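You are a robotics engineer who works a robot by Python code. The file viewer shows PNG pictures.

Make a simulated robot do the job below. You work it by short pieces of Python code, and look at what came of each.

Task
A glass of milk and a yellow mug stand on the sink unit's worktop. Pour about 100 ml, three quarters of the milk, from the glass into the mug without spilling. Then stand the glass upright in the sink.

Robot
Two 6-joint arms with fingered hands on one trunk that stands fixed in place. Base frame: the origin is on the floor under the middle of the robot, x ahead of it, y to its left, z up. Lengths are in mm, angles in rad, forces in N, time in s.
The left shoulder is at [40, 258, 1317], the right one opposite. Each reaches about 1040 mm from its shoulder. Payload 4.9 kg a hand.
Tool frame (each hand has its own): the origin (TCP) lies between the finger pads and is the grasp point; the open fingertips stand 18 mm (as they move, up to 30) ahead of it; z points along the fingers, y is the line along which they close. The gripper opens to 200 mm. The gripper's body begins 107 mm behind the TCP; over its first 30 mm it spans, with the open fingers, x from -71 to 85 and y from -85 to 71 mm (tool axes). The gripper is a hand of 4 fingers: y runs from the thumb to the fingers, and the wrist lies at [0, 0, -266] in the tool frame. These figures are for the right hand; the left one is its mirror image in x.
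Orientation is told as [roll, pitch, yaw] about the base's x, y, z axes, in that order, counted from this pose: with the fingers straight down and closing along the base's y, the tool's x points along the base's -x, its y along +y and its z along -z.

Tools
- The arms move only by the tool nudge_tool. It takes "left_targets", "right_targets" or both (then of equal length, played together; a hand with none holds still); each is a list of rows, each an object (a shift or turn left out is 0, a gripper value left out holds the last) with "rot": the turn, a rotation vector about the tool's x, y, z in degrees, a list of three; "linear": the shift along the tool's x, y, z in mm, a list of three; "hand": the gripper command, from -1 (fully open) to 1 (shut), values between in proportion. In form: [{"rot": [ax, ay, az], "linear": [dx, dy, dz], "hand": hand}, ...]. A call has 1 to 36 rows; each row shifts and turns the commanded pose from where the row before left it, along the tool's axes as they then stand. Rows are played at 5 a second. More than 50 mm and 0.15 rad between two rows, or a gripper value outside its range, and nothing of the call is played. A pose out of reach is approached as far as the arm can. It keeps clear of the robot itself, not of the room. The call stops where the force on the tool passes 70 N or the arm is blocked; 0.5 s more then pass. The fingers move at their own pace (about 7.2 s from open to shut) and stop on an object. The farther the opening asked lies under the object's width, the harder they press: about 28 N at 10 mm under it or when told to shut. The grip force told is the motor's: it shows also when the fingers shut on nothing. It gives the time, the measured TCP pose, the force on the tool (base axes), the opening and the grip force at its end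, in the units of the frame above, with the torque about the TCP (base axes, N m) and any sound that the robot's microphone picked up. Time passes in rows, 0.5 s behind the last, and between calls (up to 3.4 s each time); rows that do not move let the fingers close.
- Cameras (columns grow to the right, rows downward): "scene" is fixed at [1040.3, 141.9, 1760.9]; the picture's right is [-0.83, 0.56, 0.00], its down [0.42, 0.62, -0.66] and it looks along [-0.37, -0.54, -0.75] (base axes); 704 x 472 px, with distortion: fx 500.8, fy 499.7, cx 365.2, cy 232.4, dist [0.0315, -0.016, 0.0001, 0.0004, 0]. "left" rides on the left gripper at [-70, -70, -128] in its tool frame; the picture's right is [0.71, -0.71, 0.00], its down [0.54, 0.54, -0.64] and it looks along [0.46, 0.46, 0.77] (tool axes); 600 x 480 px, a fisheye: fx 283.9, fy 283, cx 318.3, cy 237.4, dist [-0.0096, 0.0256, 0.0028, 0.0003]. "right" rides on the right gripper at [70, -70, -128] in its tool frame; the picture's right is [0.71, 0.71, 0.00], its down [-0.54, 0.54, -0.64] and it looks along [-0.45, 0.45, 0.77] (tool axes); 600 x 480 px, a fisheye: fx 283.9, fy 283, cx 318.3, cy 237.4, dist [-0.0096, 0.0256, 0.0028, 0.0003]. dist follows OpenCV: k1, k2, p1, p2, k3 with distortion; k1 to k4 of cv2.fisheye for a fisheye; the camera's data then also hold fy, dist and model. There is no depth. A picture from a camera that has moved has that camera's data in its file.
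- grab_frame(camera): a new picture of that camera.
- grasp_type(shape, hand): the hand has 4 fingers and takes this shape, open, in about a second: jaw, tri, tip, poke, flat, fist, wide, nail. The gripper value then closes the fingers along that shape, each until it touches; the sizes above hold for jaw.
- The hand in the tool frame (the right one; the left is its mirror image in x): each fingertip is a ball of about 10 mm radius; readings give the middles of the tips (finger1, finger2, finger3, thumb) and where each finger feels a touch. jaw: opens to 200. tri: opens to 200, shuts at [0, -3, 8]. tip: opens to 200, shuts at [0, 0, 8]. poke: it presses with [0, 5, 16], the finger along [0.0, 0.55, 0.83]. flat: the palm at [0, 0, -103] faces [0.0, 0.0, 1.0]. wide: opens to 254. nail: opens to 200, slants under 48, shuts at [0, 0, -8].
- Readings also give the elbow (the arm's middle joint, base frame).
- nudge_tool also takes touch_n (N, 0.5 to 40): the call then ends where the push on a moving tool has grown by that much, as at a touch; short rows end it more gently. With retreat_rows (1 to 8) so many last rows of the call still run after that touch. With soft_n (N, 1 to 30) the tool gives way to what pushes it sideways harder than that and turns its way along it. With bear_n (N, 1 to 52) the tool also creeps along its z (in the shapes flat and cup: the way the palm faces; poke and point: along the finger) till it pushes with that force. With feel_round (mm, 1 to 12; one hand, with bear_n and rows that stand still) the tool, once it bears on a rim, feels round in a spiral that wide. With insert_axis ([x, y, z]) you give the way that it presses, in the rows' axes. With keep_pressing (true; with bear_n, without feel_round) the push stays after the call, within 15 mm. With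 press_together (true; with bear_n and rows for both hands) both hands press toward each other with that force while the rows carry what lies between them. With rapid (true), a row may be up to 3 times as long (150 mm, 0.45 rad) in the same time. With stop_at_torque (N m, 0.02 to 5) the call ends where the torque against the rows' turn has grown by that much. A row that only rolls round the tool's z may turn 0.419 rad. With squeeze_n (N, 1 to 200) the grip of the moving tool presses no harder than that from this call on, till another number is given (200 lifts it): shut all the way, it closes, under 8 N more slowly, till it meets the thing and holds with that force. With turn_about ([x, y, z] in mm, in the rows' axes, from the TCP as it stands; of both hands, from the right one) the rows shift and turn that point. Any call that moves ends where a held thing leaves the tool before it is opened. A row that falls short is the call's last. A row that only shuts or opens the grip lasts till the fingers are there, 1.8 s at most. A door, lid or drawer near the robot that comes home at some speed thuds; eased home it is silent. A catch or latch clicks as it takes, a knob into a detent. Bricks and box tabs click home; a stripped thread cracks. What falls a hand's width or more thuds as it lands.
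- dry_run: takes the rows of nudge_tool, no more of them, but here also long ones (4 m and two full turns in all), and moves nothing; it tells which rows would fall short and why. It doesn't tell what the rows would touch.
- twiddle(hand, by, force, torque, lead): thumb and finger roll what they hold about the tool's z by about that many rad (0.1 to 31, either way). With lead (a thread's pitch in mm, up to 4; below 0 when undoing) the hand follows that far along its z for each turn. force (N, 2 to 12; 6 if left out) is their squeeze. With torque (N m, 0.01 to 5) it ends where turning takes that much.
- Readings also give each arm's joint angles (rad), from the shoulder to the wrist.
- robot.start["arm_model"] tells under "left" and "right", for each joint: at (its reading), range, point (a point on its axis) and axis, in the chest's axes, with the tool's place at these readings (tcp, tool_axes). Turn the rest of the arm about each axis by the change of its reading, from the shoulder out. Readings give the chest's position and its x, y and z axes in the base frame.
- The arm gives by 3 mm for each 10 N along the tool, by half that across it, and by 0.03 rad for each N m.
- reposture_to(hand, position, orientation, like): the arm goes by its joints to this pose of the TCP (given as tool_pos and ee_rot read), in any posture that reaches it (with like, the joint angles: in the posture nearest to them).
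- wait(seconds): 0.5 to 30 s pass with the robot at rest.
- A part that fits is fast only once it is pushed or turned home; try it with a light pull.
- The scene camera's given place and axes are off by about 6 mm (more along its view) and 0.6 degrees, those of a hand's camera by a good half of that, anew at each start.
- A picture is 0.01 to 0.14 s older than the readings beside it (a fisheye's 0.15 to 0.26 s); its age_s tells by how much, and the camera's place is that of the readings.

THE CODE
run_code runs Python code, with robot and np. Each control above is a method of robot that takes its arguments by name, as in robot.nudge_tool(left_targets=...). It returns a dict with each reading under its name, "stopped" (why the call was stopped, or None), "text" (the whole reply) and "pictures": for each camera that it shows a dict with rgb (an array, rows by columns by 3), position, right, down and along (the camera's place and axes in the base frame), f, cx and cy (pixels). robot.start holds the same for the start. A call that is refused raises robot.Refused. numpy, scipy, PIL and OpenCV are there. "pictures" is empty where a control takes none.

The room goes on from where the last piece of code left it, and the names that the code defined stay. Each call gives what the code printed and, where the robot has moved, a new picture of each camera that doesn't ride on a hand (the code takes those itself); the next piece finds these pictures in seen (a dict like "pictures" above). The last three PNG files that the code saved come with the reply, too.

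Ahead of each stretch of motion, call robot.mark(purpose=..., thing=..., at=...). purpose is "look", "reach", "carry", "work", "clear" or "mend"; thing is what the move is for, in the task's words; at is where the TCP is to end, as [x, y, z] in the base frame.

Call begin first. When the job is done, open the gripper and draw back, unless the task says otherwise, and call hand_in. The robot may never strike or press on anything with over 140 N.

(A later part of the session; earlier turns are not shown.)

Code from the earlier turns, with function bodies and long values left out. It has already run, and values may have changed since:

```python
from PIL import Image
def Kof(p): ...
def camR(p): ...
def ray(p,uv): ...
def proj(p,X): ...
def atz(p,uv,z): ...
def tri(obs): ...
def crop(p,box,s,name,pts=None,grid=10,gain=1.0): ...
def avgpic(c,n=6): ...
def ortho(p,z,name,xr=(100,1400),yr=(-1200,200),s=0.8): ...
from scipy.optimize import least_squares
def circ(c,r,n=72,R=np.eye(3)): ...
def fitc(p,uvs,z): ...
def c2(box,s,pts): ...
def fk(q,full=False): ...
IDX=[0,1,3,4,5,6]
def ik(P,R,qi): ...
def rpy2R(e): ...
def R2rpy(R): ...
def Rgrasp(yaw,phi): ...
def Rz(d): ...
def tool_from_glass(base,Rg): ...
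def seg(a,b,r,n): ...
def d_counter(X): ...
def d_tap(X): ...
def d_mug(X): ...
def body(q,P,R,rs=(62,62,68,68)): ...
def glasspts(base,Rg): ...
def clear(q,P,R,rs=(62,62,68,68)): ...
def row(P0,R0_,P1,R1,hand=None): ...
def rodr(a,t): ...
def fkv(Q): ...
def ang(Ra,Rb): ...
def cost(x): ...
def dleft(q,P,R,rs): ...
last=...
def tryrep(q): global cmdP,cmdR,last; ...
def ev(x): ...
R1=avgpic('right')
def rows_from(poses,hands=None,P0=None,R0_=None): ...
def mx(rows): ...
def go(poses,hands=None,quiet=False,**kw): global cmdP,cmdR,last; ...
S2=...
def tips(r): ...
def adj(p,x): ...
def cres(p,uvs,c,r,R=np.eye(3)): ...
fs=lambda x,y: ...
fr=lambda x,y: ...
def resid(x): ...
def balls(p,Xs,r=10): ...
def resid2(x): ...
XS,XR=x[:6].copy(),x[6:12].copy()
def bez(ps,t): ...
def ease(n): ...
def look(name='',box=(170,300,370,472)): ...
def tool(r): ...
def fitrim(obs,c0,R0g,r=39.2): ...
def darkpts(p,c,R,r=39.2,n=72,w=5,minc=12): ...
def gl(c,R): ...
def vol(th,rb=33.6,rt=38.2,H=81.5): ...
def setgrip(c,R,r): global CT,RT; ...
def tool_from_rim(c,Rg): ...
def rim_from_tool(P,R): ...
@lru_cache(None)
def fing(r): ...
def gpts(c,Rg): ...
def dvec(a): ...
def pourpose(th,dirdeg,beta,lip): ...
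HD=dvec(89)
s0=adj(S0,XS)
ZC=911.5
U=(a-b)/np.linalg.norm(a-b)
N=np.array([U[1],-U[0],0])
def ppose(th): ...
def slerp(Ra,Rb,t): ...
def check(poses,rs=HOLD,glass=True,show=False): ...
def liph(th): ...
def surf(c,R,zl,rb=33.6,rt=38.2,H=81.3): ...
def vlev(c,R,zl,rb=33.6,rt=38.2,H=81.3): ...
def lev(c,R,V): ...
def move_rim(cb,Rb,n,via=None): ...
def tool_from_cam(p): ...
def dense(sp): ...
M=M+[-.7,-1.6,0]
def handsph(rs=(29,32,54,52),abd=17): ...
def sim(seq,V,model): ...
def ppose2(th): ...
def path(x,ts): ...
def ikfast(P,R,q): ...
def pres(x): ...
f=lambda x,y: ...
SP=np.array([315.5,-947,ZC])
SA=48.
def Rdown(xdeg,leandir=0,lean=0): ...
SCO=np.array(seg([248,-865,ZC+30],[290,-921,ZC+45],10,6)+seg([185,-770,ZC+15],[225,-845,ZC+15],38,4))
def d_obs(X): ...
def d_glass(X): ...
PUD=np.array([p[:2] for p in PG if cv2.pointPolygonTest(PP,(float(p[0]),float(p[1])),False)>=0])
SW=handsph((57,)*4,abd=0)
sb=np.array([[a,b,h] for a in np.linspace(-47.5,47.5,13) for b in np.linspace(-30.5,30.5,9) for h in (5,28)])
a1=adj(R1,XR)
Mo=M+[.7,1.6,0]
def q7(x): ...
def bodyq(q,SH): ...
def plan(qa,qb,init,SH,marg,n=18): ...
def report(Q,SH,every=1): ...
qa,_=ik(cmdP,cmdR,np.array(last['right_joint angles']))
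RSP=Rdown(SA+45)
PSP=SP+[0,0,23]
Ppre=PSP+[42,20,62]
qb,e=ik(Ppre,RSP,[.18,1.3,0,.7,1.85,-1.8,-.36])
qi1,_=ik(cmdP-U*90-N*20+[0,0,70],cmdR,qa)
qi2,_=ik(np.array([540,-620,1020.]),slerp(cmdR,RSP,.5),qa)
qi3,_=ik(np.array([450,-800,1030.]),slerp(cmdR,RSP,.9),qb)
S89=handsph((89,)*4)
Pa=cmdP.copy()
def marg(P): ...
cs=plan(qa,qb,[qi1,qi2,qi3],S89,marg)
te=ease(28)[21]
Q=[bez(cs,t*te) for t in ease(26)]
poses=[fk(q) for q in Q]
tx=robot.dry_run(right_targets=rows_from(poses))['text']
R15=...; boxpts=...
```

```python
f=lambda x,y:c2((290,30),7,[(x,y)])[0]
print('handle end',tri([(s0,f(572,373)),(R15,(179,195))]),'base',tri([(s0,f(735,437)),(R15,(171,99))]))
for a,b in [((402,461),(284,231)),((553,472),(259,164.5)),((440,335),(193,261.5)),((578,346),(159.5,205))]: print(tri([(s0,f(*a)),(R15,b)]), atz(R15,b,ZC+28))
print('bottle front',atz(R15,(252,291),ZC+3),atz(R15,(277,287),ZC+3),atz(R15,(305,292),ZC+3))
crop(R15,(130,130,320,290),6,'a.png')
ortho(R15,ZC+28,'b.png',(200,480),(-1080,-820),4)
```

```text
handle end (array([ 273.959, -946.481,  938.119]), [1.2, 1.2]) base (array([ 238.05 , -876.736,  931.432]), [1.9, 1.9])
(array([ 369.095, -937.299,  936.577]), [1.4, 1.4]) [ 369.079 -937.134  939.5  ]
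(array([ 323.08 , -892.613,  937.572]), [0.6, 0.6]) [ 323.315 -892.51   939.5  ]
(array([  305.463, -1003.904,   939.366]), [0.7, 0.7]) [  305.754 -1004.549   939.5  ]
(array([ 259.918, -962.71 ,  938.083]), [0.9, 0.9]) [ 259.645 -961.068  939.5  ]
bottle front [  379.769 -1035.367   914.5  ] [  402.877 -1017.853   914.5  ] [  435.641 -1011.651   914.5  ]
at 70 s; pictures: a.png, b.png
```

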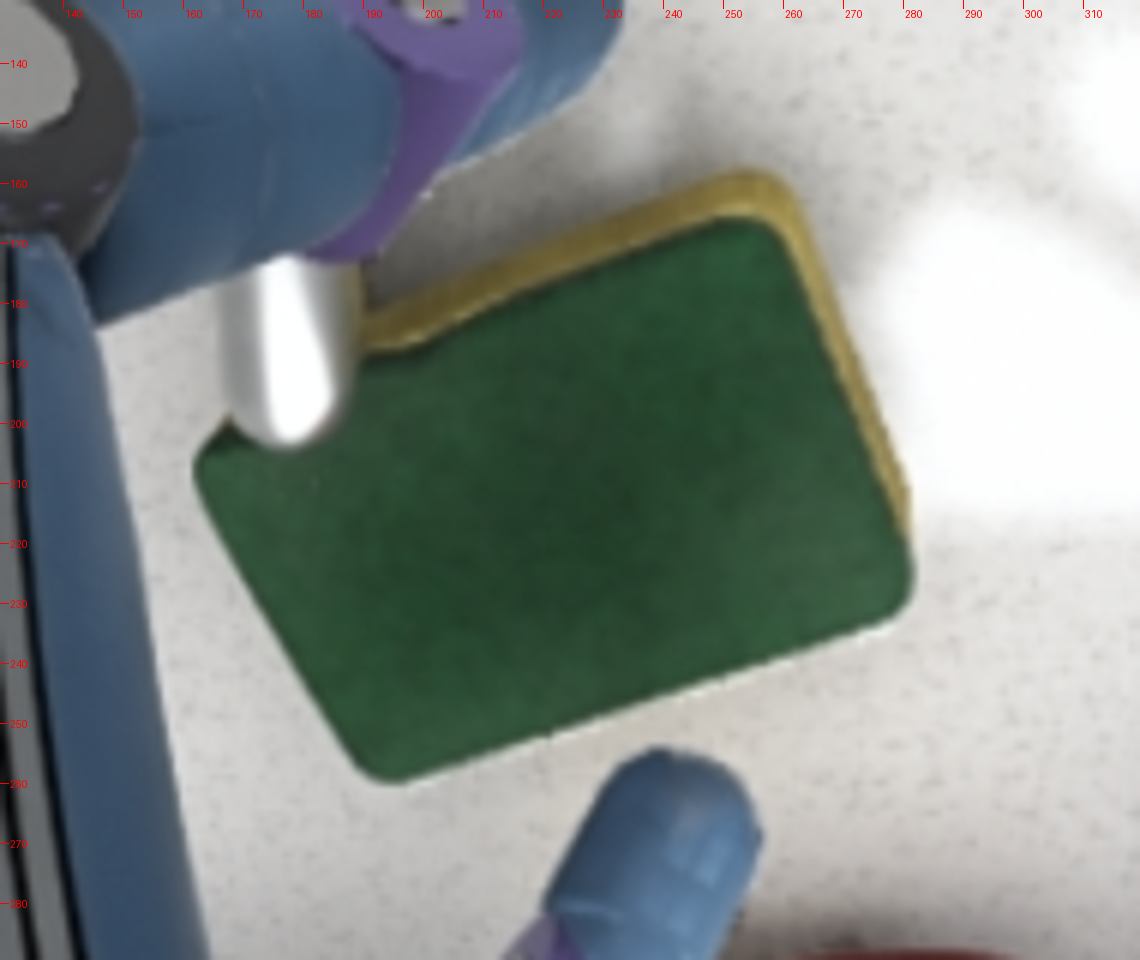

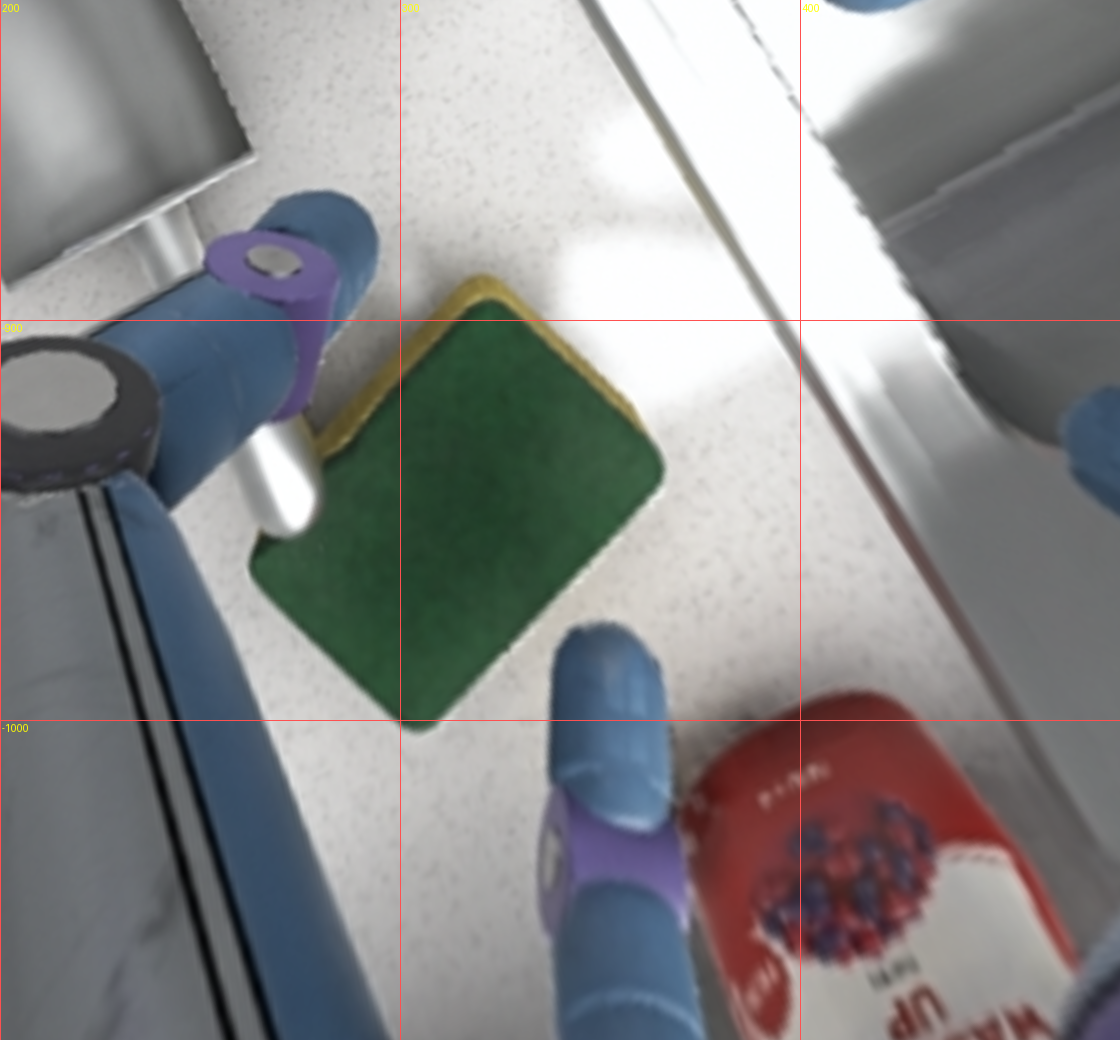

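```python
SP=np.array([314.4,-949,ZC]); SA=47.; DEL=23
bd=dvec(23); BOT=np.array([[*(np.array([416,-1046,ZC+h])+bd*s_*w),r] for h,w,r in [(20,17,25),(45,17,25),(70,17,25),(95,17,25),(120,16,25),(145,11,23),(170,4,20),(200,0,16),(225,0,14)] for s_ in (-1,0,1)])
SCO=np.array(seg([238,-877,931],[273,-945,938],9.5,10)+seg([185,-770,ZC+12],[222,-845,ZC+12],36,4)); OBS=np.r_[BOT,SCO]
def d_sp(X):
    l=np.abs((X-SP-[0,0,14])@Rz(SA))-[41,24.5,8]; return np.linalg.norm(np.maximum(l,0),axis=1)+np.minimum(l.max(1),0)-6
RSP=Rdown(SA+90-DEL); PSP=SP+[0,0,24]; qb,e=ik(PSP,RSP,[.18,1.3,0,.7,1.85,-1.8,-.7]); print(qb,e)
S70=handsph((70,)*4); qa,_=ik(cmdP,cmdR,np.array(last['right_joint angles']))
def marg(P):
    db=np.linalg.norm(P-PSP); return [(d_obs,min(30,13+.2*db),2),(d_sp,min(15,7+.1*db),3)]
cs=plan(qa,qb,[qa*.6+qb*.4,qa*.3+qb*.7],S70,marg,14); Q=[bez(cs,t) for t in ease(14)]; report(Q,S70); print([round((d_sp(bodyq(q,S70)[2])-bodyq(q,S70)[3]).min()) for q in Q])
poses=[fk(q) for q in Q]; print(mx(rows_from(poses)),robot.dry_run(right_targets=rows_from(poses))['text'])
SW=handsph((44,62,44,62),abd=0)
for a in range(0,180,10):
    R=Rdown(a+90-DEL); best=[]; cov=np.zeros(len(PUD),bool)
    for cx in range(752,810,3):
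        for cy in range(-330,-215,3):
            P=np.array([cx,cy,ZC+24]); cl=min((d_mug(P+SW[:,:3]@R.T)-SW[:,3]).min(),d_mug(sb@Rz(a).T+[cx,cy,ZC]).min()+4)
            if cl>7:
                l=(PUD-[cx,cy])@Rz(a)[:2,:2]; ins=(np.abs(l[:,0])<46)&(np.abs(l[:,1])<29); best.append((float(round(ins.mean(),2)),float(round(ins[PUD[:,1]<-285].mean(),2)),cx,cy,round(cl))); cov|=ins
    if best: print(a,max(best),max(best,key=lambda b:b[1]),cov.mean().round(2))
```

```text
[ 0.206  1.331  0.     0.645  1.835 -1.823 -0.737] 8.436532545974074e-07
[ 357. -887. 1012.] [ 0.35  1.36  0.    0.73  2.1  -2.18  0.19] [66, 226, 356, 59, 605]
[ 354. -894. 1008.] [ 0.34  1.36  0.    0.72  2.07 -2.15  0.12] [64, 234, 360, 54, 613]
[ 349. -904. 1003.] [ 0.33  1.36  0.    0.71  2.02 -2.12  0.04] [61, 242, 368, 47, 625]
[ 342. -915.  998.] [ 0.32  1.36  0.    0.71  1.97 -2.08 -0.07] [58, 249, 376, 36, 639]
[ 335. -925.  992.] [ 0.31  1.36  0.    0.7   1.93 -2.04 -0.17] [55, 255, 382, 28, 653]
[ 328. -933.  987.] [ 0.29  1.36  0.    0.69  1.9  -2.01 -0.27] [51, 261, 385, 24, 664]
[ 322. -939.  982.] [ 0.28  1.36  0.    0.68  1.88 -1.99 -0.36] [47, 265, 386, 23, 666]
[ 317. -942.  975.] [ 0.26  1.36  0.    0.68  1.87 -1.97 -0.44] [40, 269, 385, 21, 667]
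[ 314. -944.  968.] [ 0.25  1.36  0.    0.67  1.86 -1.94 -0.52] [33, 272, 383, 20, 667]
[ 313. -945.  960.] [ 0.23  1.35  0.    0.66  1.86 -1.91 -0.58] [25, 274, 380, 18, 666]
[ 313. -946.  951.] [ 0.22  1.34  0.    0.66  1.85 -1.88 -0.64] [17, 277, 377, 17, 665]
[ 313. -948.  943.] [ 0.21  1.34  0.    0.65  1.84 -1.85 -0.69] [10, 279, 374, 18, 664]
[ 314. -949.  938.] [ 0.21  1.33  0.    0.65  1.84 -1.83 -0.72] [4, 281, 372, 17, 664]
[ 314. -949.  936.] [ 0.21  1.33  0.    0.64  1.83 -1.82 -0.74] [2, 281, 371, 16, 664]
min counter,tap,glass,obs,mug [  2 226 356  16 605]
[41, 39, 37, 36, 35, 34, 30, 25, 18, 12, 8, 7, 7, 7]
(np.float64(13.8), np.float64(0.081)) every row is in reach
right fingertips at the last pose, as now bent (base frame): [[286.0, -884.0, 926.0], [381.0, -921.0, 926.0], [345.0, -1016.0, 926.0], [249.0, -979.0, 926.0]]
0 (0.57, 0.0, 809, -243, 8) (0.02, 0.0, 752, -216, 8) 0.57
10 (0.72, 0.0, 794, -252, 7) (0.07, 0.0, 752, -228, 9) 0.72
20 (0.61, 0.0, 785, -249, 7) (0.15, 0.0, 752, -243, 7) 0.61
30 (0.51, 0.0, 767, -255, 9) (0.19, 0.0, 752, -255, 10) 0.52
40 (0.26, 0.0, 755, -267, 7) (0.22, 0.0, 752, -270, 10) 0.42
50 (0.04, 0.0, 776, -219, 7) (0.01, 0.0, 752, -240, 8) 0.04
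60 (0.0, 0.0, 764, -216, 7) (0.0, 0.0, 752, -234, 8) 0.0
70 (0.0, 0.0, 755, -216, 7) (0.0, 0.0, 752, -237, 8) 0.0
80 (0.49, 0.0, 809, -222, 8) (0.0, 0.0, 752, -216, 8) 0.49
90 (0.67, 0.0, 803, -231, 7) (0.0, 0.0, 752, -222, 7) 0.67
100 (0.75, 0.0, 794, -237, 8) (0.04, 0.0, 752, -231, 8) 0.75
110 (0.78, 0.02, 785, -243, 8) (0.78, 0.02, 785, -243, 8) 0.78
120 (0.53, 0.0, 773, -234, 8) (0.42, 0.05, 767, -255, 8) 0.74
130 (0.32, 0.0, 767, -225, 7) (0.07, 0.04, 752, -273, 9) 0.56
140 (0.23, 0.0, 770, -216, 7) (0.12, 0.0, 752, -231, 8) 0.24
150 (0.14, 0.0, 758, -222, 9) (0.06, 0.0, 752, -225, 9) 0.14
170 (0.45, 0.0, 809, -237, 8) (0.18, 0.0, 800, -219, 7) 0.45
at 70 s; pictures: scene
```

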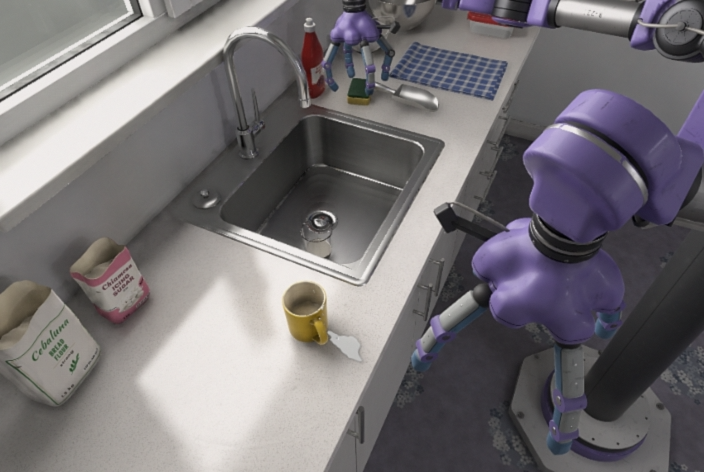

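```python
robot.mark(purpose='mend',thing='sponge, to wipe up the spilled milk',at=PSP.tolist())
poses=[(P+[0,0,1.5],R) for P,R in poses]
r=go(poses+[poses[-1]],-0.21)
if not r['stopped'] and np.linalg.norm(np.array(r['right_tool_pos'])-cmdP)<4.5 and np.linalg.norm(r['right_wrist_force'])<3:
    go([poses[-1]]*10,0.5,squeeze_n=12)
R16,S16,r16=look()
pts=boxpts(SP,SA)
crop(R16,(0,0,600,480),2,'a.png',grid=50,pts=proj(R16,pts));crop(S16,(260,0,480,160),5,'b.png',grid=20)
```

```text
time: 73.0
right_tool_pos: [313.8, -948.7, 935.8]
right_ee_rot: [0.002, -0.005, -1.153]
right_wrist_force: [0.1, 0.0, 0.3]
right_ft_torque: [-0.01, 0.02, 0.0]
right_gripper_width: 120.4
right_finger_force: 0.1
right_shape: jaw
right_fingertips: [[69.9, 0.8, 8.1], [-0.2, 70.1, 8.2], [-69.6, 0.0, 7.8], [0.0, -69.6, 8.1]]
right_joint angles: [0.182, 1.339, 0.0, 0.653, 1.852, -1.805, -0.74]
right_elbow: [88.1, -621.0, 1236.6]
right joints allow a turn about the tool's z of: [3.665, -2.269]
stopped None err [-0.6  0.3 -1.2] [-0.215 -0.221 -0.062]
time: 76.8
right_tool_pos: [314.1, -948.9, 935.9]
right_ee_rot: [0.004, -0.005, -1.153]
right_wrist_force: [-0.2, -0.2, 0.4]
right_mean force: [0.01, -0.04, -0.04]
right_ft_torque: [0.02, 0.01, 0.0]
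right_gripper_width: 54.6
right_finger_force: 12.3
right_shape: jaw
right_fingertips: [[26.3, 0.1, 5.8], [-1.3, 37.7, 6.8], [-25.3, 0.2, 5.8], [-1.1, -38.6, 6.5]]
right_joint angles: [0.182, 1.339, 0.0, 0.653, 1.852, -1.805, -0.74]
right_elbow: [88.1, -621.0, 1236.6]
right joints allow a turn about the tool's z of: [3.665, -2.269]
stopped None err [-0.3  0.1 -1.1] [-0.169 -0.326 -0.061]
at 77 s; pictures: scene, a.png, b.png
```

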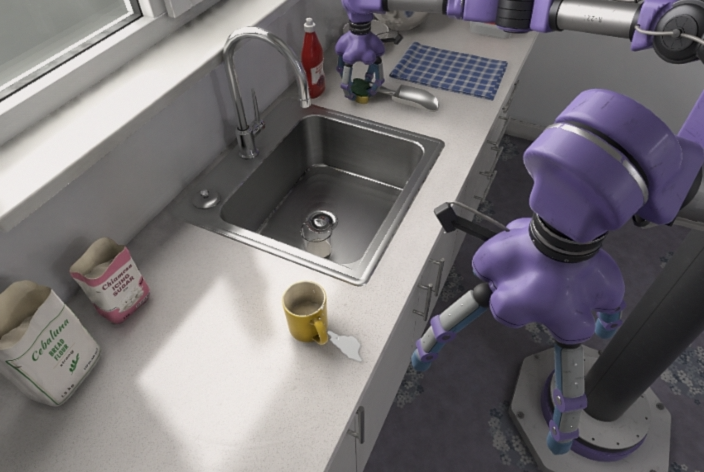

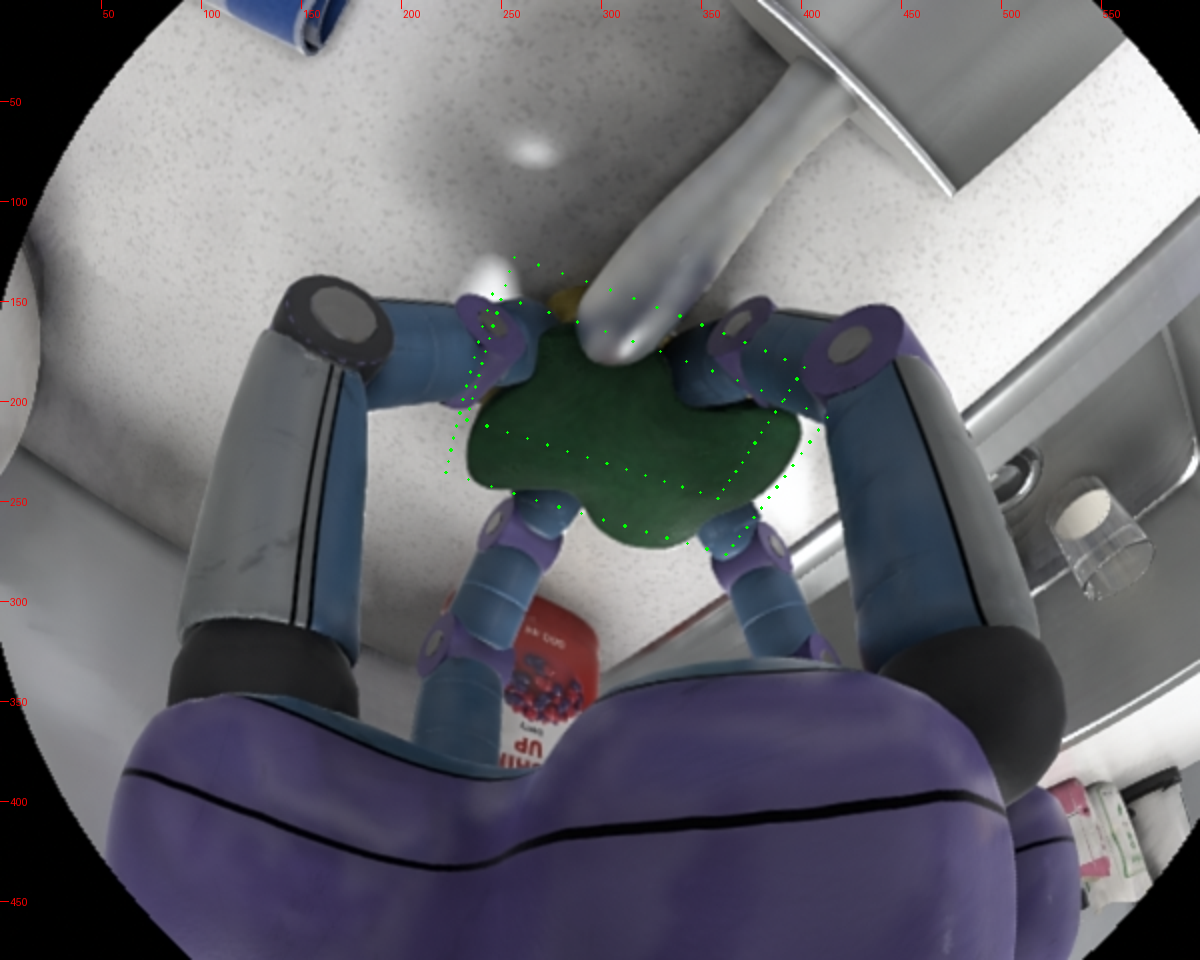

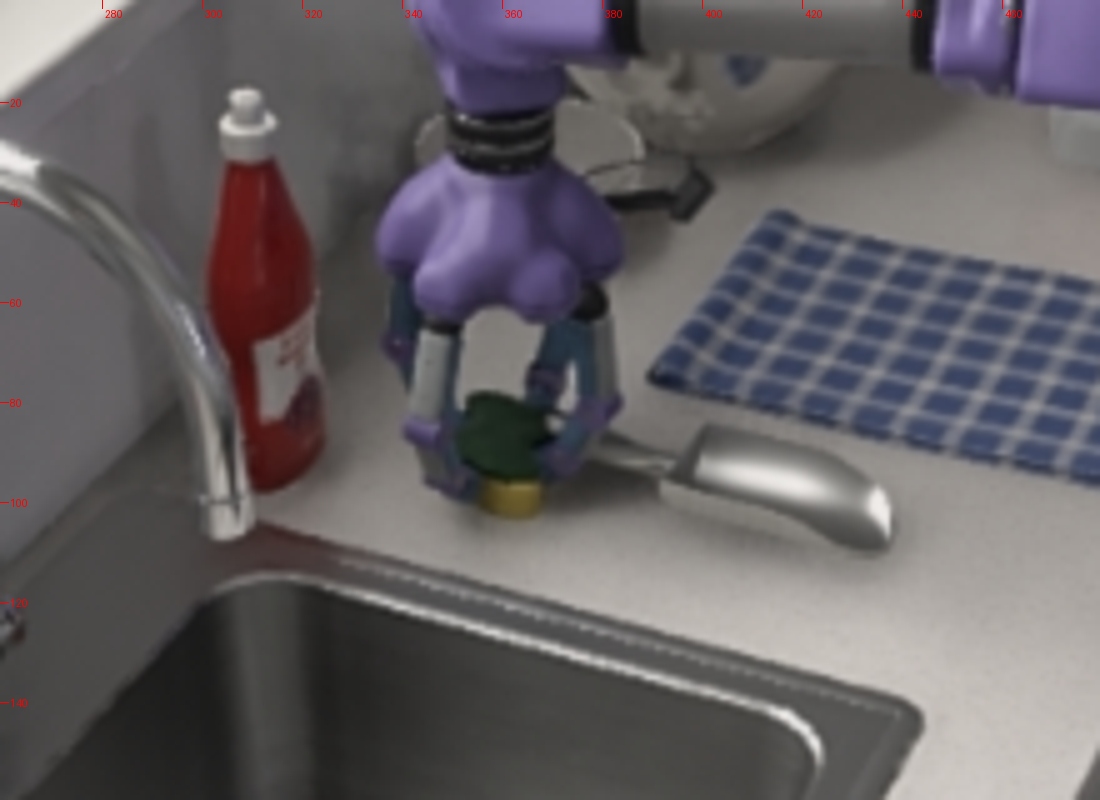

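```python
SW=handsph((26,38,26,38),abd=0)
for a in range(70,150,5):
    R=Rdown(a+90-DEL); best=[]; cov=np.zeros(len(PUD),bool)
    for cx in range(770,806,2):
        for cy in range(-300,-225,2):
            P=np.array([cx,cy,ZC+24]); cl=min((d_mug(P+SW[:,:3]@R.T)-SW[:,3]).min(),d_mug(sb@Rz(a).T+[cx,cy,ZC]).min()+8)
            if cl>5:
                l=(PUD-[cx,cy])@Rz(a)[:2,:2]; ins=(np.abs(l[:,0])<46)&(np.abs(l[:,1])<29); best.append((float(round(ins.mean(),2)),float(round(ins[PUD[:,1]<-285].mean(),2)),cx,cy,round(cl))); cov|=ins
    if best: print(a,max(best),max(best,key=lambda b:b[1]),cov.mean().round(2))
SPT=np.array([[*(RSP.T@(Rz(SA)@[a,b,-10])),14] for a in (-34,-11,11,34) for b in (-17,17)])
SWS=np.r_[SW,SPT]
WA=105; RW=Rdown(WA+90-DEL); PW=np.array([788,-243,ZC+24+28])
Psl=cmdP+[22,2,5]; qa,e=ik(Psl,RSP,np.array(last['right_joint angles'])); qb,e2=ik(PW,RW,[1.1,0,0,.6,.7,-2.05,-.7]); print(qa,qb,e,e2)
init=[ik(np.array(p,float),Rdown(a,ld,ln),qa*(1-t)+qb*t)[0] for p,a,ld,ln,t in [([380,-880,1010],120,-20,8,.1),([510,-650,990],135,0,0,.4),([730,-330,1010],165,0,0,.85)]]
def marg(P):
    da=np.linalg.norm(P-Psl); db=np.linalg.norm(P-PW)
    return [(d_counter,min(40,2+.6*da,24+.3*db),1),(d_tap,50,1.5),(d_obs,min(35,10+.3*da),1),(d_mug,min(50,15+.3*db),1)]
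cs=plan(qa,qb,init,SWS,marg,20); csW=cs; Q=[bez(cs,t) for t in ease(30)]; report(Q,SWS)
poses=[(cmdP+(Psl-cmdP)*t,RSP) for t in (.12,.4,.75,.97)]+[fk(q) for q in Q]; print(mx(rows_from(poses)),robot.dry_run(right_targets=rows_from(poses+[(PW+[8,-20,-32],RW)]))['text'])
```

```text
85 (0.58, 0.0, 804, -226, 5) (0.58, 0.0, 804, -226, 5) 0.58
90 (0.65, 0.0, 804, -230, 7) (0.58, 0.0, 794, -226, 6) 0.65
95 (0.76, 0.0, 804, -236, 6) (0.26, 0.0, 770, -226, 6) 0.76
100 (0.81, 0.04, 804, -240, 5) (0.81, 0.04, 804, -240, 5) 0.81
105 (0.82, 0.08, 798, -242, 5) (0.82, 0.08, 798, -242, 5) 0.82
110 (0.82, 0.11, 788, -246, 6) (0.82, 0.11, 788, -246, 6) 0.82
115 (0.78, 0.04, 782, -246, 5) (0.75, 0.11, 780, -250, 6) 0.82
120 (0.68, 0.0, 778, -240, 6) (0.54, 0.13, 772, -256, 6) 0.82
125 (0.6, 0.0, 774, -238, 5) (0.53, 0.0, 770, -244, 6) 0.65
130 (0.53, 0.0, 772, -234, 5) (0.52, 0.0, 770, -236, 5) 0.53
135 (0.48, 0.0, 774, -228, 5) (0.45, 0.0, 770, -230, 6) 0.48
140 (0.44, 0.0, 774, -226, 6) (0.42, 0.0, 770, -228, 6) 0.46
145 (0.42, 0.0, 770, -228, 6) (0.42, 0.0, 770, -228, 6) 0.43
[ 0.437  1.256  0.     0.579  1.652 -1.906 -0.726] [ 1.132 -0.022  0.     0.625  0.761 -2.19  -0.643] 5.882753111611954e-06 8.531509421053739e-07
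[ 338. -945.  944.] [ 0.43  1.26  0.    0.59  1.66 -1.91 -0.72] [6, 267, 373, 10, 657]
[ 344. -941.  950.] [ 0.41  1.27  0.    0.63  1.69 -1.92 -0.71] [11, 258, 368, 14, 649]
[ 354. -932.  959.] [ 0.37  1.28  0.    0.68  1.73 -1.94 -0.69] [20, 244, 360, 20, 635]
[ 366. -920.  970.] [ 0.33  1.3   0.    0.76  1.78 -1.96 -0.67] [31, 225, 349, 27, 616]
[ 381. -903.  981.] [ 0.29  1.32  0.    0.85  1.83 -1.99 -0.63] [42, 199, 333, 40, 592]
[ 398. -881.  992.] [ 0.25  1.34  0.    0.94  1.88 -2.01 -0.59] [53, 170, 314, 65, 563]
[ 415. -854. 1001.] [ 0.22  1.35  0.    1.04  1.91 -2.02 -0.54] [62, 140, 293, 99, 531]
[ 431. -824. 1007.] [ 0.19  1.36  0.    1.15  1.93 -2.04 -0.48] [69, 112, 271, 133, 496]
[ 447. -791. 1010.] [ 0.17  1.36  0.    1.26  1.94 -2.06 -0.42] [75, 90, 248, 163, 461]
[ 461. -757. 1009.] [ 0.16  1.35  0.    1.37  1.92 -2.07 -0.35] [83, 77, 224, 183, 424]
[ 475. -721. 1006.] [ 0.15  1.31  0.    1.47  1.89 -2.1  -0.29] [98, 58, 202, 204, 389]
[ 488. -684. 1001.] [ 0.16  1.26  0.    1.57  1.84 -2.12 -0.23] [101, 50, 182, 229, 354]
[ 503. -647.  995.] [ 0.18  1.19  0.    1.66  1.78 -2.16 -0.19] [78, 59, 168, 229, 320]
[ 519. -609.  991.] [ 0.2   1.1   0.    1.74  1.71 -2.21 -0.15] [58, 85, 159, 213, 288]
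[ 537. -572.  989.] [ 0.23  0.98  0.    1.81  1.62 -2.26 -0.12] [44, 113, 158, 200, 258]
[ 555. -535.  989.] [ 0.26  0.86  0.    1.86  1.53 -2.32 -0.12] [40, 138, 159, 196, 229]
[ 575. -500.  991.] [ 0.3   0.72  0.    1.88  1.44 -2.38 -0.12] [41, 165, 164, 208, 204]
[ 595. -467.  993.] [ 0.35  0.59  0.    1.88  1.35 -2.44 -0.15] [43, 189, 174, 234, 181]
[ 616. -434.  994.] [ 0.41  0.45  0.    1.86  1.27 -2.5  -0.18] [45, 213, 185, 272, 156]
[ 638. -401.  994.] [ 0.47  0.32  0.    1.8   1.18 -2.53 -0.23] [45, 240, 201, 315, 125]
[ 661. -366.  992.] [ 0.54  0.21  0.    1.71  1.11 -2.55 -0.28] [44, 271, 221, 358, 90]
[ 686. -332.  990.] [ 0.62  0.12  0.    1.6   1.04 -2.55 -0.34] [43, 305, 246, 398, 60]
[ 710. -300.  987.] [ 0.7   0.05  0.    1.46  0.98 -2.53 -0.4 ] [41, 339, 271, 433, 42]
[ 732. -272.  983.] [ 0.78  0.    0.    1.31  0.92 -2.49 -0.46] [39, 365, 294, 461, 38]
[ 751. -252.  979.] [ 0.87 -0.03  0.    1.14  0.87 -2.43 -0.51] [38, 383, 312, 483, 30]
[ 766. -241.  974.] [ 0.95 -0.04  0.    0.98  0.84 -2.37 -0.56] [34, 395, 322, 500, 23]
[ 777. -237.  970.] [ 1.02 -0.04  0.    0.84  0.8  -2.3  -0.59] [31, 400, 326, 512, 18]
[ 783. -239.  967.] [ 1.08 -0.03  0.    0.73  0.78 -2.24 -0.62] [28, 400, 325, 521, 12]
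[ 787. -242.  964.] [ 1.12 -0.02  0.    0.65  0.77 -2.2  -0.64] [26, 398, 322, 526, 7]
[ 788. -243.  963.] [ 1.13 -0.02  0.    0.62  0.76 -2.19 -0.64] [25, 397, 321, 527, 5]
min counter,tap,glass,obs,mug [  6  50 158  10   5]
(np.float64(42.1), np.float64(0.071)) every row is in reach
right fingertips at the last pose, as now bent (base frame): [[770.0, -260.0, 925.0], [802.0, -226.0, 924.0], [820.0, -268.0, 925.0], [791.0, -301.0, 924.0]]
at 77 s; pictures: scene
```

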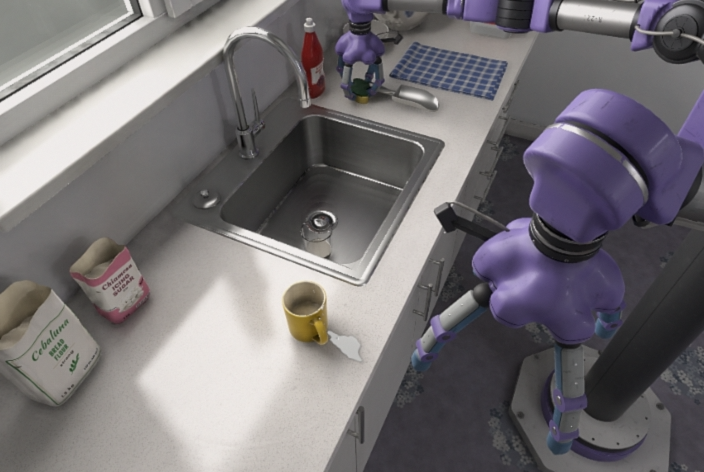

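```python
WA=107; RW=Rdown(WA+90-DEL); PW=np.array([782,-228,ZC+24+24]); qb,e2=ik(PW,RW,qb)
cs=plan(qa,qb,csW[1:-1],SWS,marg,20); csW=cs; Q=[bez(cs,t) for t in ease(31)]; m=report(Q,SWS,5)
poses=[(cmdP+(Psl-cmdP)*t,RSP) for t in (.12,.4,.75,.97)]+[fk(q) for q in Q]; tx=robot.dry_run(right_targets=rows_from(poses))['text']; print(tx,mx(rows_from(poses)))
if tx.startswith('every row') and m[4]>12 and m[1]>40:
    robot.mark(purpose='mend',thing='sponge, to wipe up the spilled milk',at=[792,-242,ZC+23])
    go(poses+[poses[-1]])
    R17,S17,r17=look()
    crop(R17,(0,0,600,480),2,'a.png',grid=50); im=Image.new('RGB',(1400,900)); crop(S17,(260,220,420,400),5,'b.png',grid=20); im.paste(Image.open('b.png'),(0,0)); crop(S17,(330,60,450,130),5,'b.png',grid=20); im.paste(Image.open('b.png'),(800,0)); crop(S2,(330,60,450,130),5,'b.png',grid=20); im.paste(Image.open('b.png'),(800,400)); im.save('b.png')
```

```text
[ 339. -945.  945.] [ 0.43  1.26  0.    0.59  1.66 -1.91 -0.72] [6, 265, 372, 10, 656]
[ 411. -859.  991.] [ 0.26  1.32  0.    1.    1.88 -2.05 -0.58] [52, 149, 293, 92, 537]
[ 484. -698.  998.] [ 0.19  1.26  0.    1.47  1.92 -2.13 -0.31] [105, 48, 187, 217, 369]
[ 568. -537.  985.] [ 0.31  0.85  0.    1.78  1.58 -2.29 -0.18] [39, 121, 149, 197, 221]
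[ 654. -385.  996.] [ 0.52  0.28  0.    1.74  1.17 -2.54 -0.33] [47, 251, 210, 334, 102]
[ 748. -256.  978.] [ 0.86 -0.02  0.    1.16  0.88 -2.44 -0.56] [37, 376, 309, 481, 32]
[ 782. -228.  959.] [ 1.1  -0.04  0.    0.68  0.77 -2.22 -0.64] [21, 409, 330, 527, 18]
min counter,tap,glass,obs,mug [  6  46 149  10  18]
every row is in reach
right fingertips at the last pose, as now bent (base frame): [[756.0, -226.0, 953.0], [787.0, -191.0, 952.0], [807.0, -232.0, 953.0], [778.0, -266.0, 952.0]] (np.float64(37.4), np.float64(0.069))
time: 84.7
right_tool_pos: [781.2, -228.2, 960.5]
right_ee_rot: [0.003, -0.007, -0.103]
right_wrist_force: [-0.6, 0.4, 0.3]
right_ft_torque: [-0.01, 0.0, -0.03]
right_gripper_width: 51.9
right_finger_force: 5.2
right_shape: jaw
right_fingertips: [[30.1, 0.3, 9.1], [-1.0, 43.4, 9.2], [-29.1, 0.1, 9.2], [-0.8, -41.1, 8.8]]
right_joint angles: [1.08, -0.042, 0.0, 0.71, 0.782, -2.236, -0.637]
right_elbow: [386.9, -244.9, 1167.6]
right joints allow a turn about the tool's z of: [3.491, -2.269]
stopped None err [-0.8 -0.2  1. ] [ 0.129 -0.417  0.099]
at 85 s; pictures: scene, a.png, b.png
```

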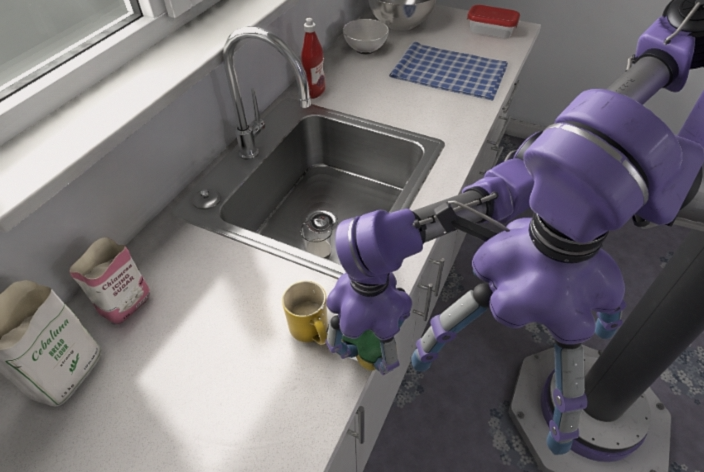

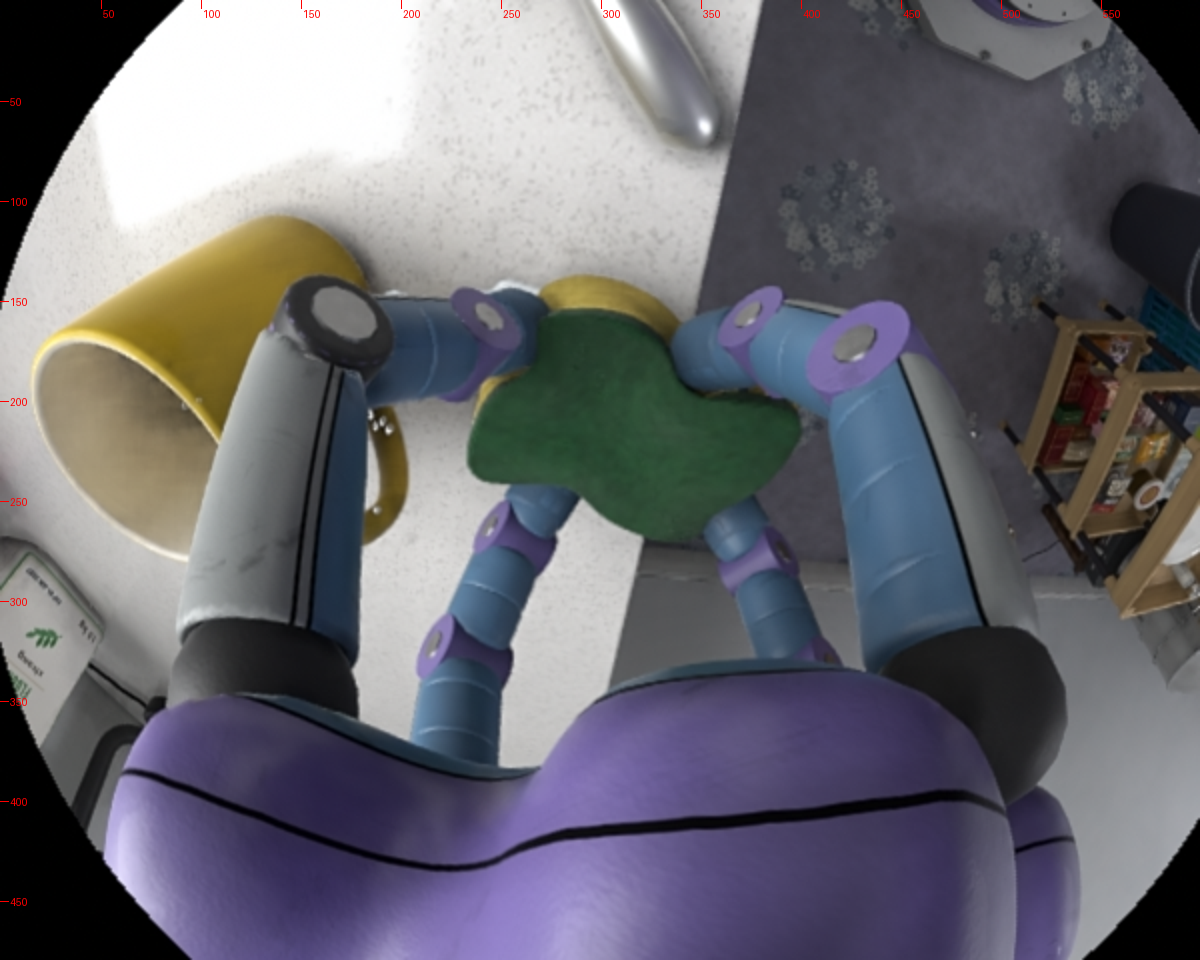

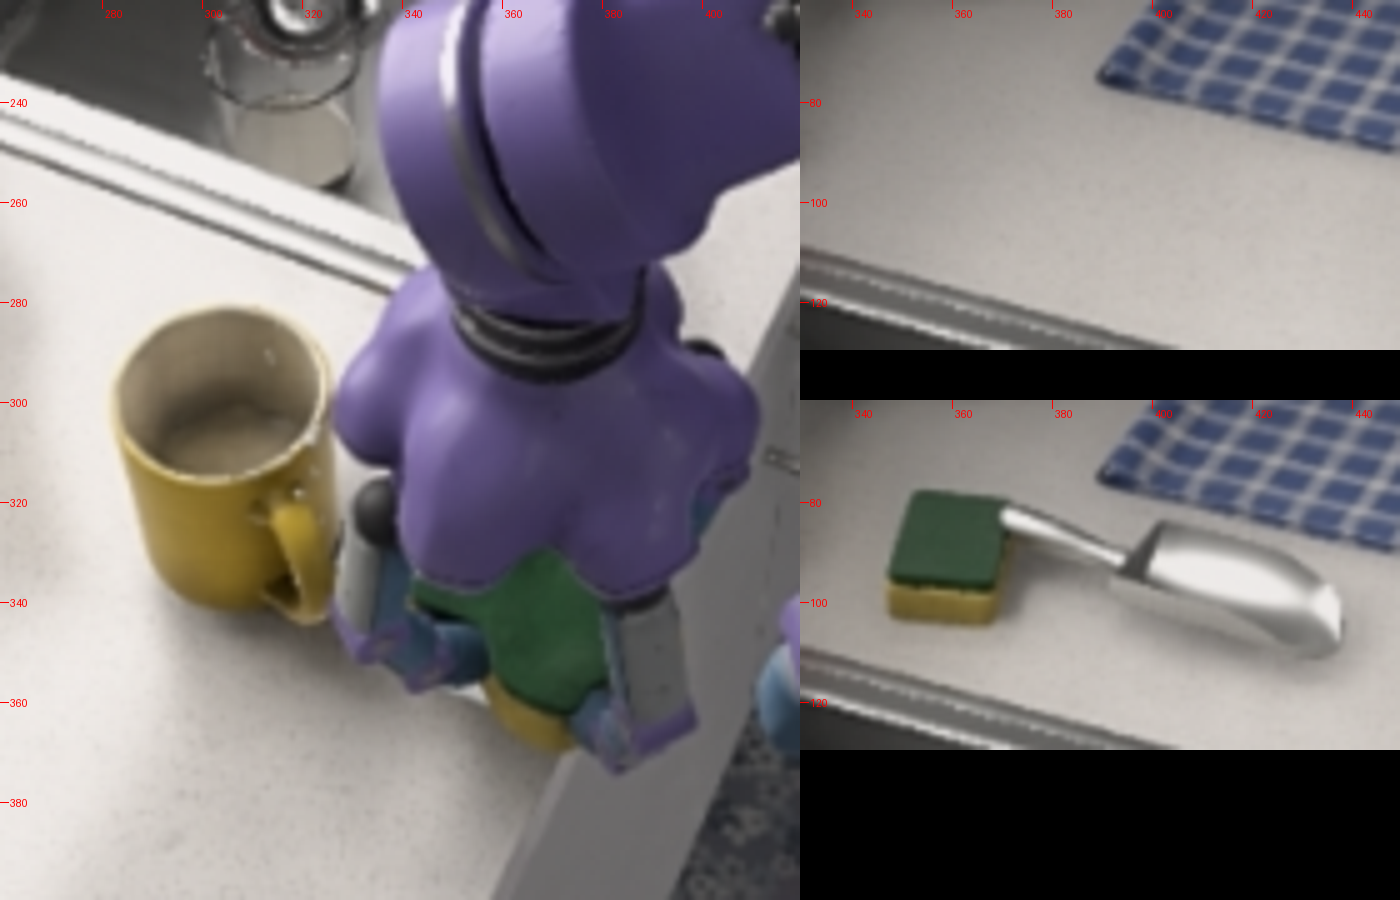

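```python
print(r17['text'])
R18,S18,_=look(); L18=avgpic('left')
for h in (10,20,27,35): print(h,atz(R18,(350,61),ZC+h),atz(R18,(310,2),ZC+h))
X=atz(R18,(350,61),ZC+27); print(X@U,X@N)
crop(R18,(220,0,420,120),5,'a.png'); crop(S18,(350,130,530,310),6,'b.png'); crop(L18,(0,0,600,200),2,'c.png',grid=50)
```

```text
time: 84.7
left_tool_pos: [737.4, 0.8, 1252.8]
left_ee_rot: [0.001, -0.002, -0.409]
left_wrist_force: [0.4, 0.2, -0.3]
left_ft_torque: [-0.01, -0.01, -0.01]
left_gripper_width: 199.8
left_finger_force: 0.0
left_shape: jaw
left_fingertips: [[-110.0, -0.2, 8.5], [-0.3, 110.6, 8.0], [109.8, -0.2, 8.7], [-0.2, -110.1, 7.9]]
left_joint angles: [1.649, -0.347, 0.0, 0.37, 1.18, -2.702, 2.672]
left_elbow: [388.6, 133.6, 1375.6]
right_tool_pos: [781.2, -228.2, 960.5]
right_ee_rot: [0.003, -0.007, -0.103]
right_wrist_force: [-0.6, 0.4, 0.3]
right_ft_torque: [-0.01, 0.0, -0.03]
right_gripper_width: 51.9
right_finger_force: 5.2
right_shape: jaw
right_fingertips: [[30.1, 0.3, 9.1], [-1.0, 43.4, 9.2], [-29.1, 0.1, 9.2], [-0.8, -41.1, 8.8]]
right_joint angles: [1.08, -0.042, 0.0, 0.71, 0.782, -2.236, -0.637]
right_elbow: [386.9, -244.9, 1167.6]
right joints allow a turn about the tool's z of: [3.491, -2.269]
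chest position: [-0.7, -0.4, 1316.5]
chest axes: [[1.0, 0.0, 0.0], [0.0, 1.0, 0.0], [0.0, 0.0, 1.0]]
10 [ 704.101 -264.423  921.5  ] [ 691.936 -303.061  921.5  ]
20 [ 704.121 -265.745  931.5  ] [ 692.678 -302.085  931.5  ]
27 [ 704.134 -266.67   938.5  ] [ 693.198 -301.402  938.5  ]
35 [ 704.15  -267.728  946.5  ] [ 693.793 -300.621  946.5  ]
472.36766391740093 586.3333875506638
at 85 s; pictures: a.png, b.png, c.png
```

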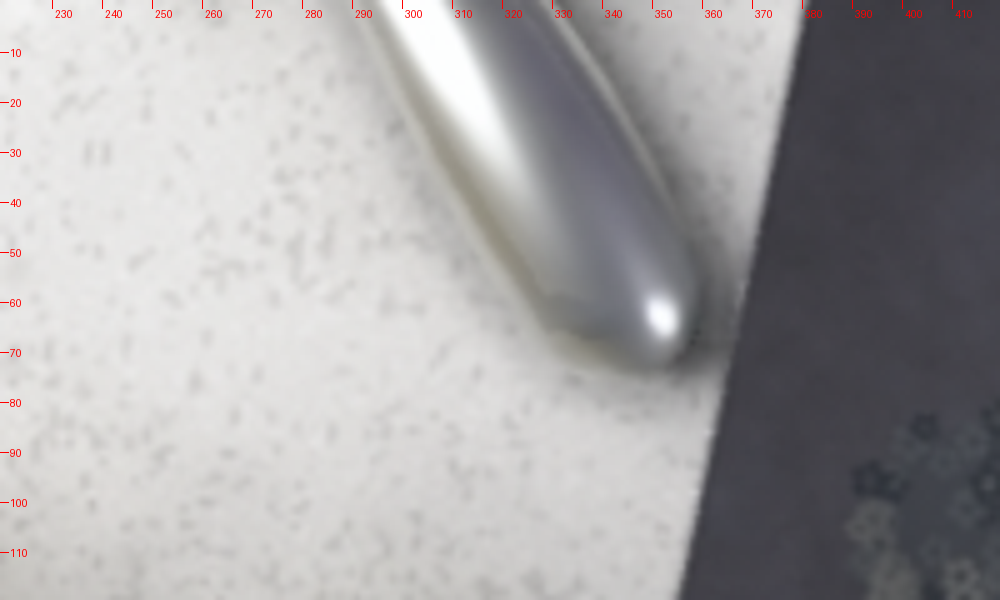

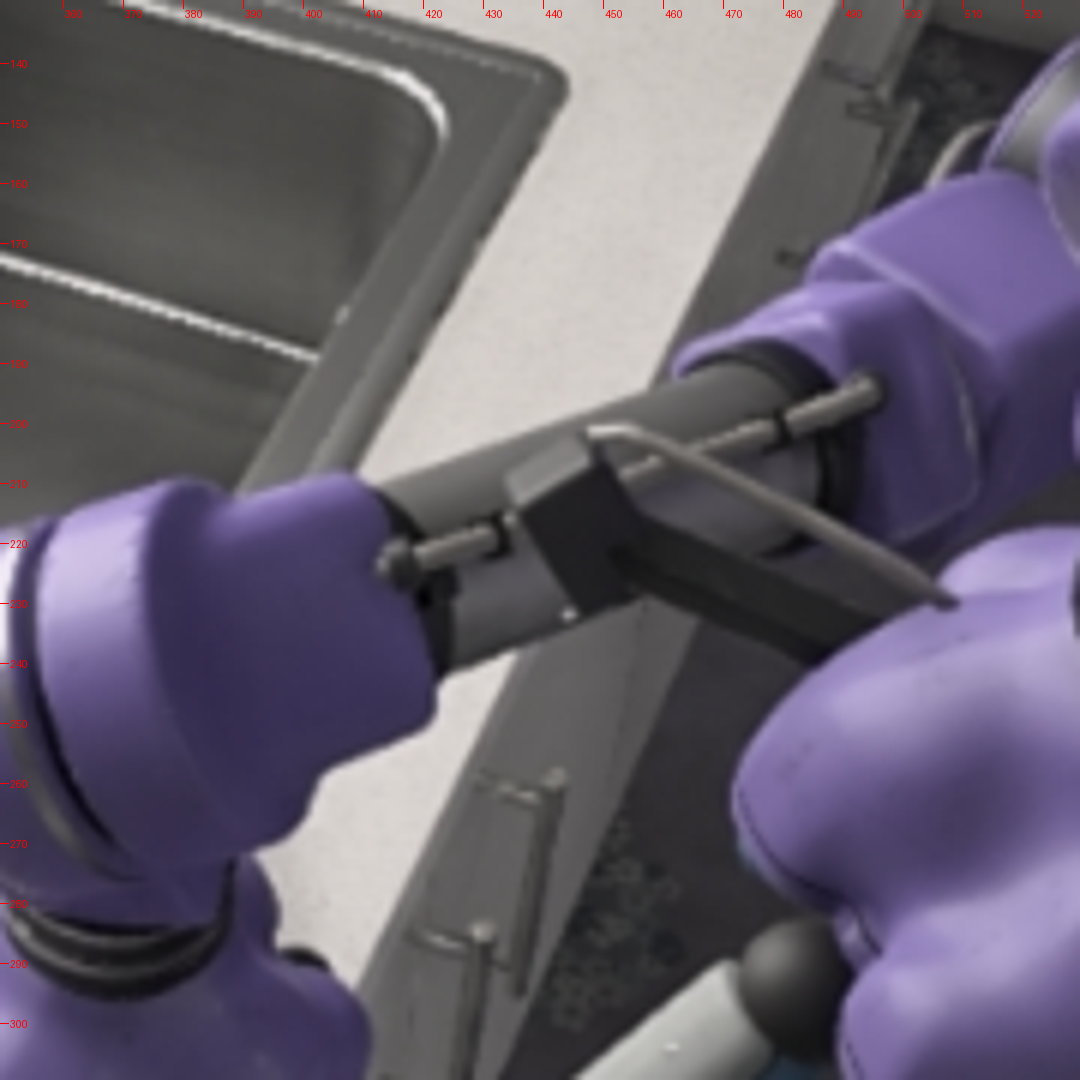

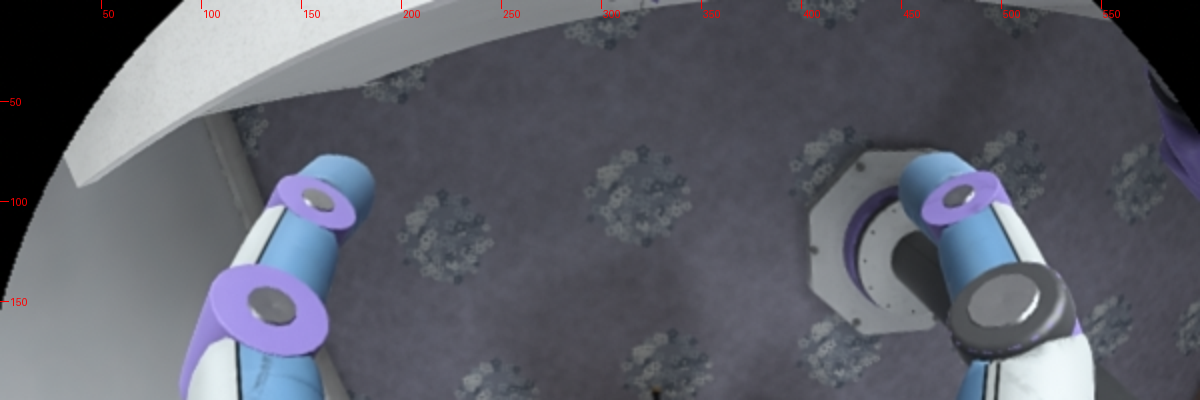

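```python
HH=np.array([M*[1,1,0]+HD*a+[0,0,ZC+b] for a,b in [(38,9),(56,19),(68,35),(75,51),(72,71),(59,87),(41,87)]])
crop(R18,(0,90,300,300),4,'c.png',pts=proj(R18,np.r_[HH,circ(M,36.4)]),grid=20)
SW=handsph((30,42,30,42),abd=0)
def wp(x,y,a,h): return (np.array([x,y,ZC+h]),Rdown(a+90-DEL))
def lin(A,B,n,e=True): return [(A[0]+(B[0]-A[0])*t,slerp(A[1],B[1],t)) for t in (ease(n) if e else np.linspace(0,1,n+1)[1:])]
A=wp(797,-238,105,26); poses=lin((cmdP,cmdR),A,6)+lin(A,wp(797,-238,105,20),4,False)
print([round((d_mug(P+SW[:,:3]@R.T)-SW[:,3]).min()) for P,R in poses]); tx=robot.dry_run(right_targets=rows_from(poses))['text']; print(tx)
if tx.startswith('every row'):
    robot.mark(purpose='mend',thing='wipe up the spilled milk with the sponge',at=poses[-1][0].tolist())
    go(poses+[poses[-1]]*4)
    R19,S19,r19=look()
    crop(R19,(0,60,450,330),3,'a.png',grid=50); crop(S19,(270,270,410,400),7,'b.png',grid=20)
```

```text
[19, 17, 14, 11, 9, 7, 7, 7, 7, 7]
every row is in reach
right fingertips at the last pose, as now bent (base frame): [[768.0, -234.0, 922.0], [804.0, -196.0, 922.0], [826.0, -242.0, 922.0], [792.0, -279.0, 922.0]]
time: 88.0
right_tool_pos: [797.6, -239.1, 933.4]
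right_ee_rot: [-0.004, -0.007, -0.138]
right_wrist_force: [0.0, -0.2, 3.6]
right_mean force: [-0.71, 0.48, 4.48]
right_ft_torque: [-0.03, 0.04, 0.0]
right_gripper_width: 51.6
right_finger_force: 5.3
right_shape: jaw
right_fingertips: [[30.1, 0.3, 8.1], [-1.0, 43.4, 9.2], [-28.9, 0.0, 9.6], [0.5, -40.1, 7.9]]
right_joint angles: [1.176, -0.028, 0.0, 0.464, 0.648, -2.004, -0.744]
right_elbow: [396.7, -248.7, 1203.6]
right joints allow a turn about the tool's z of: [3.665, -2.269]
stopped None err [ 0.6 -1.1  1.9] [-0.282 -0.366  0.092]
at 88 s; pictures: scene, c.png, a.png, b.png
```

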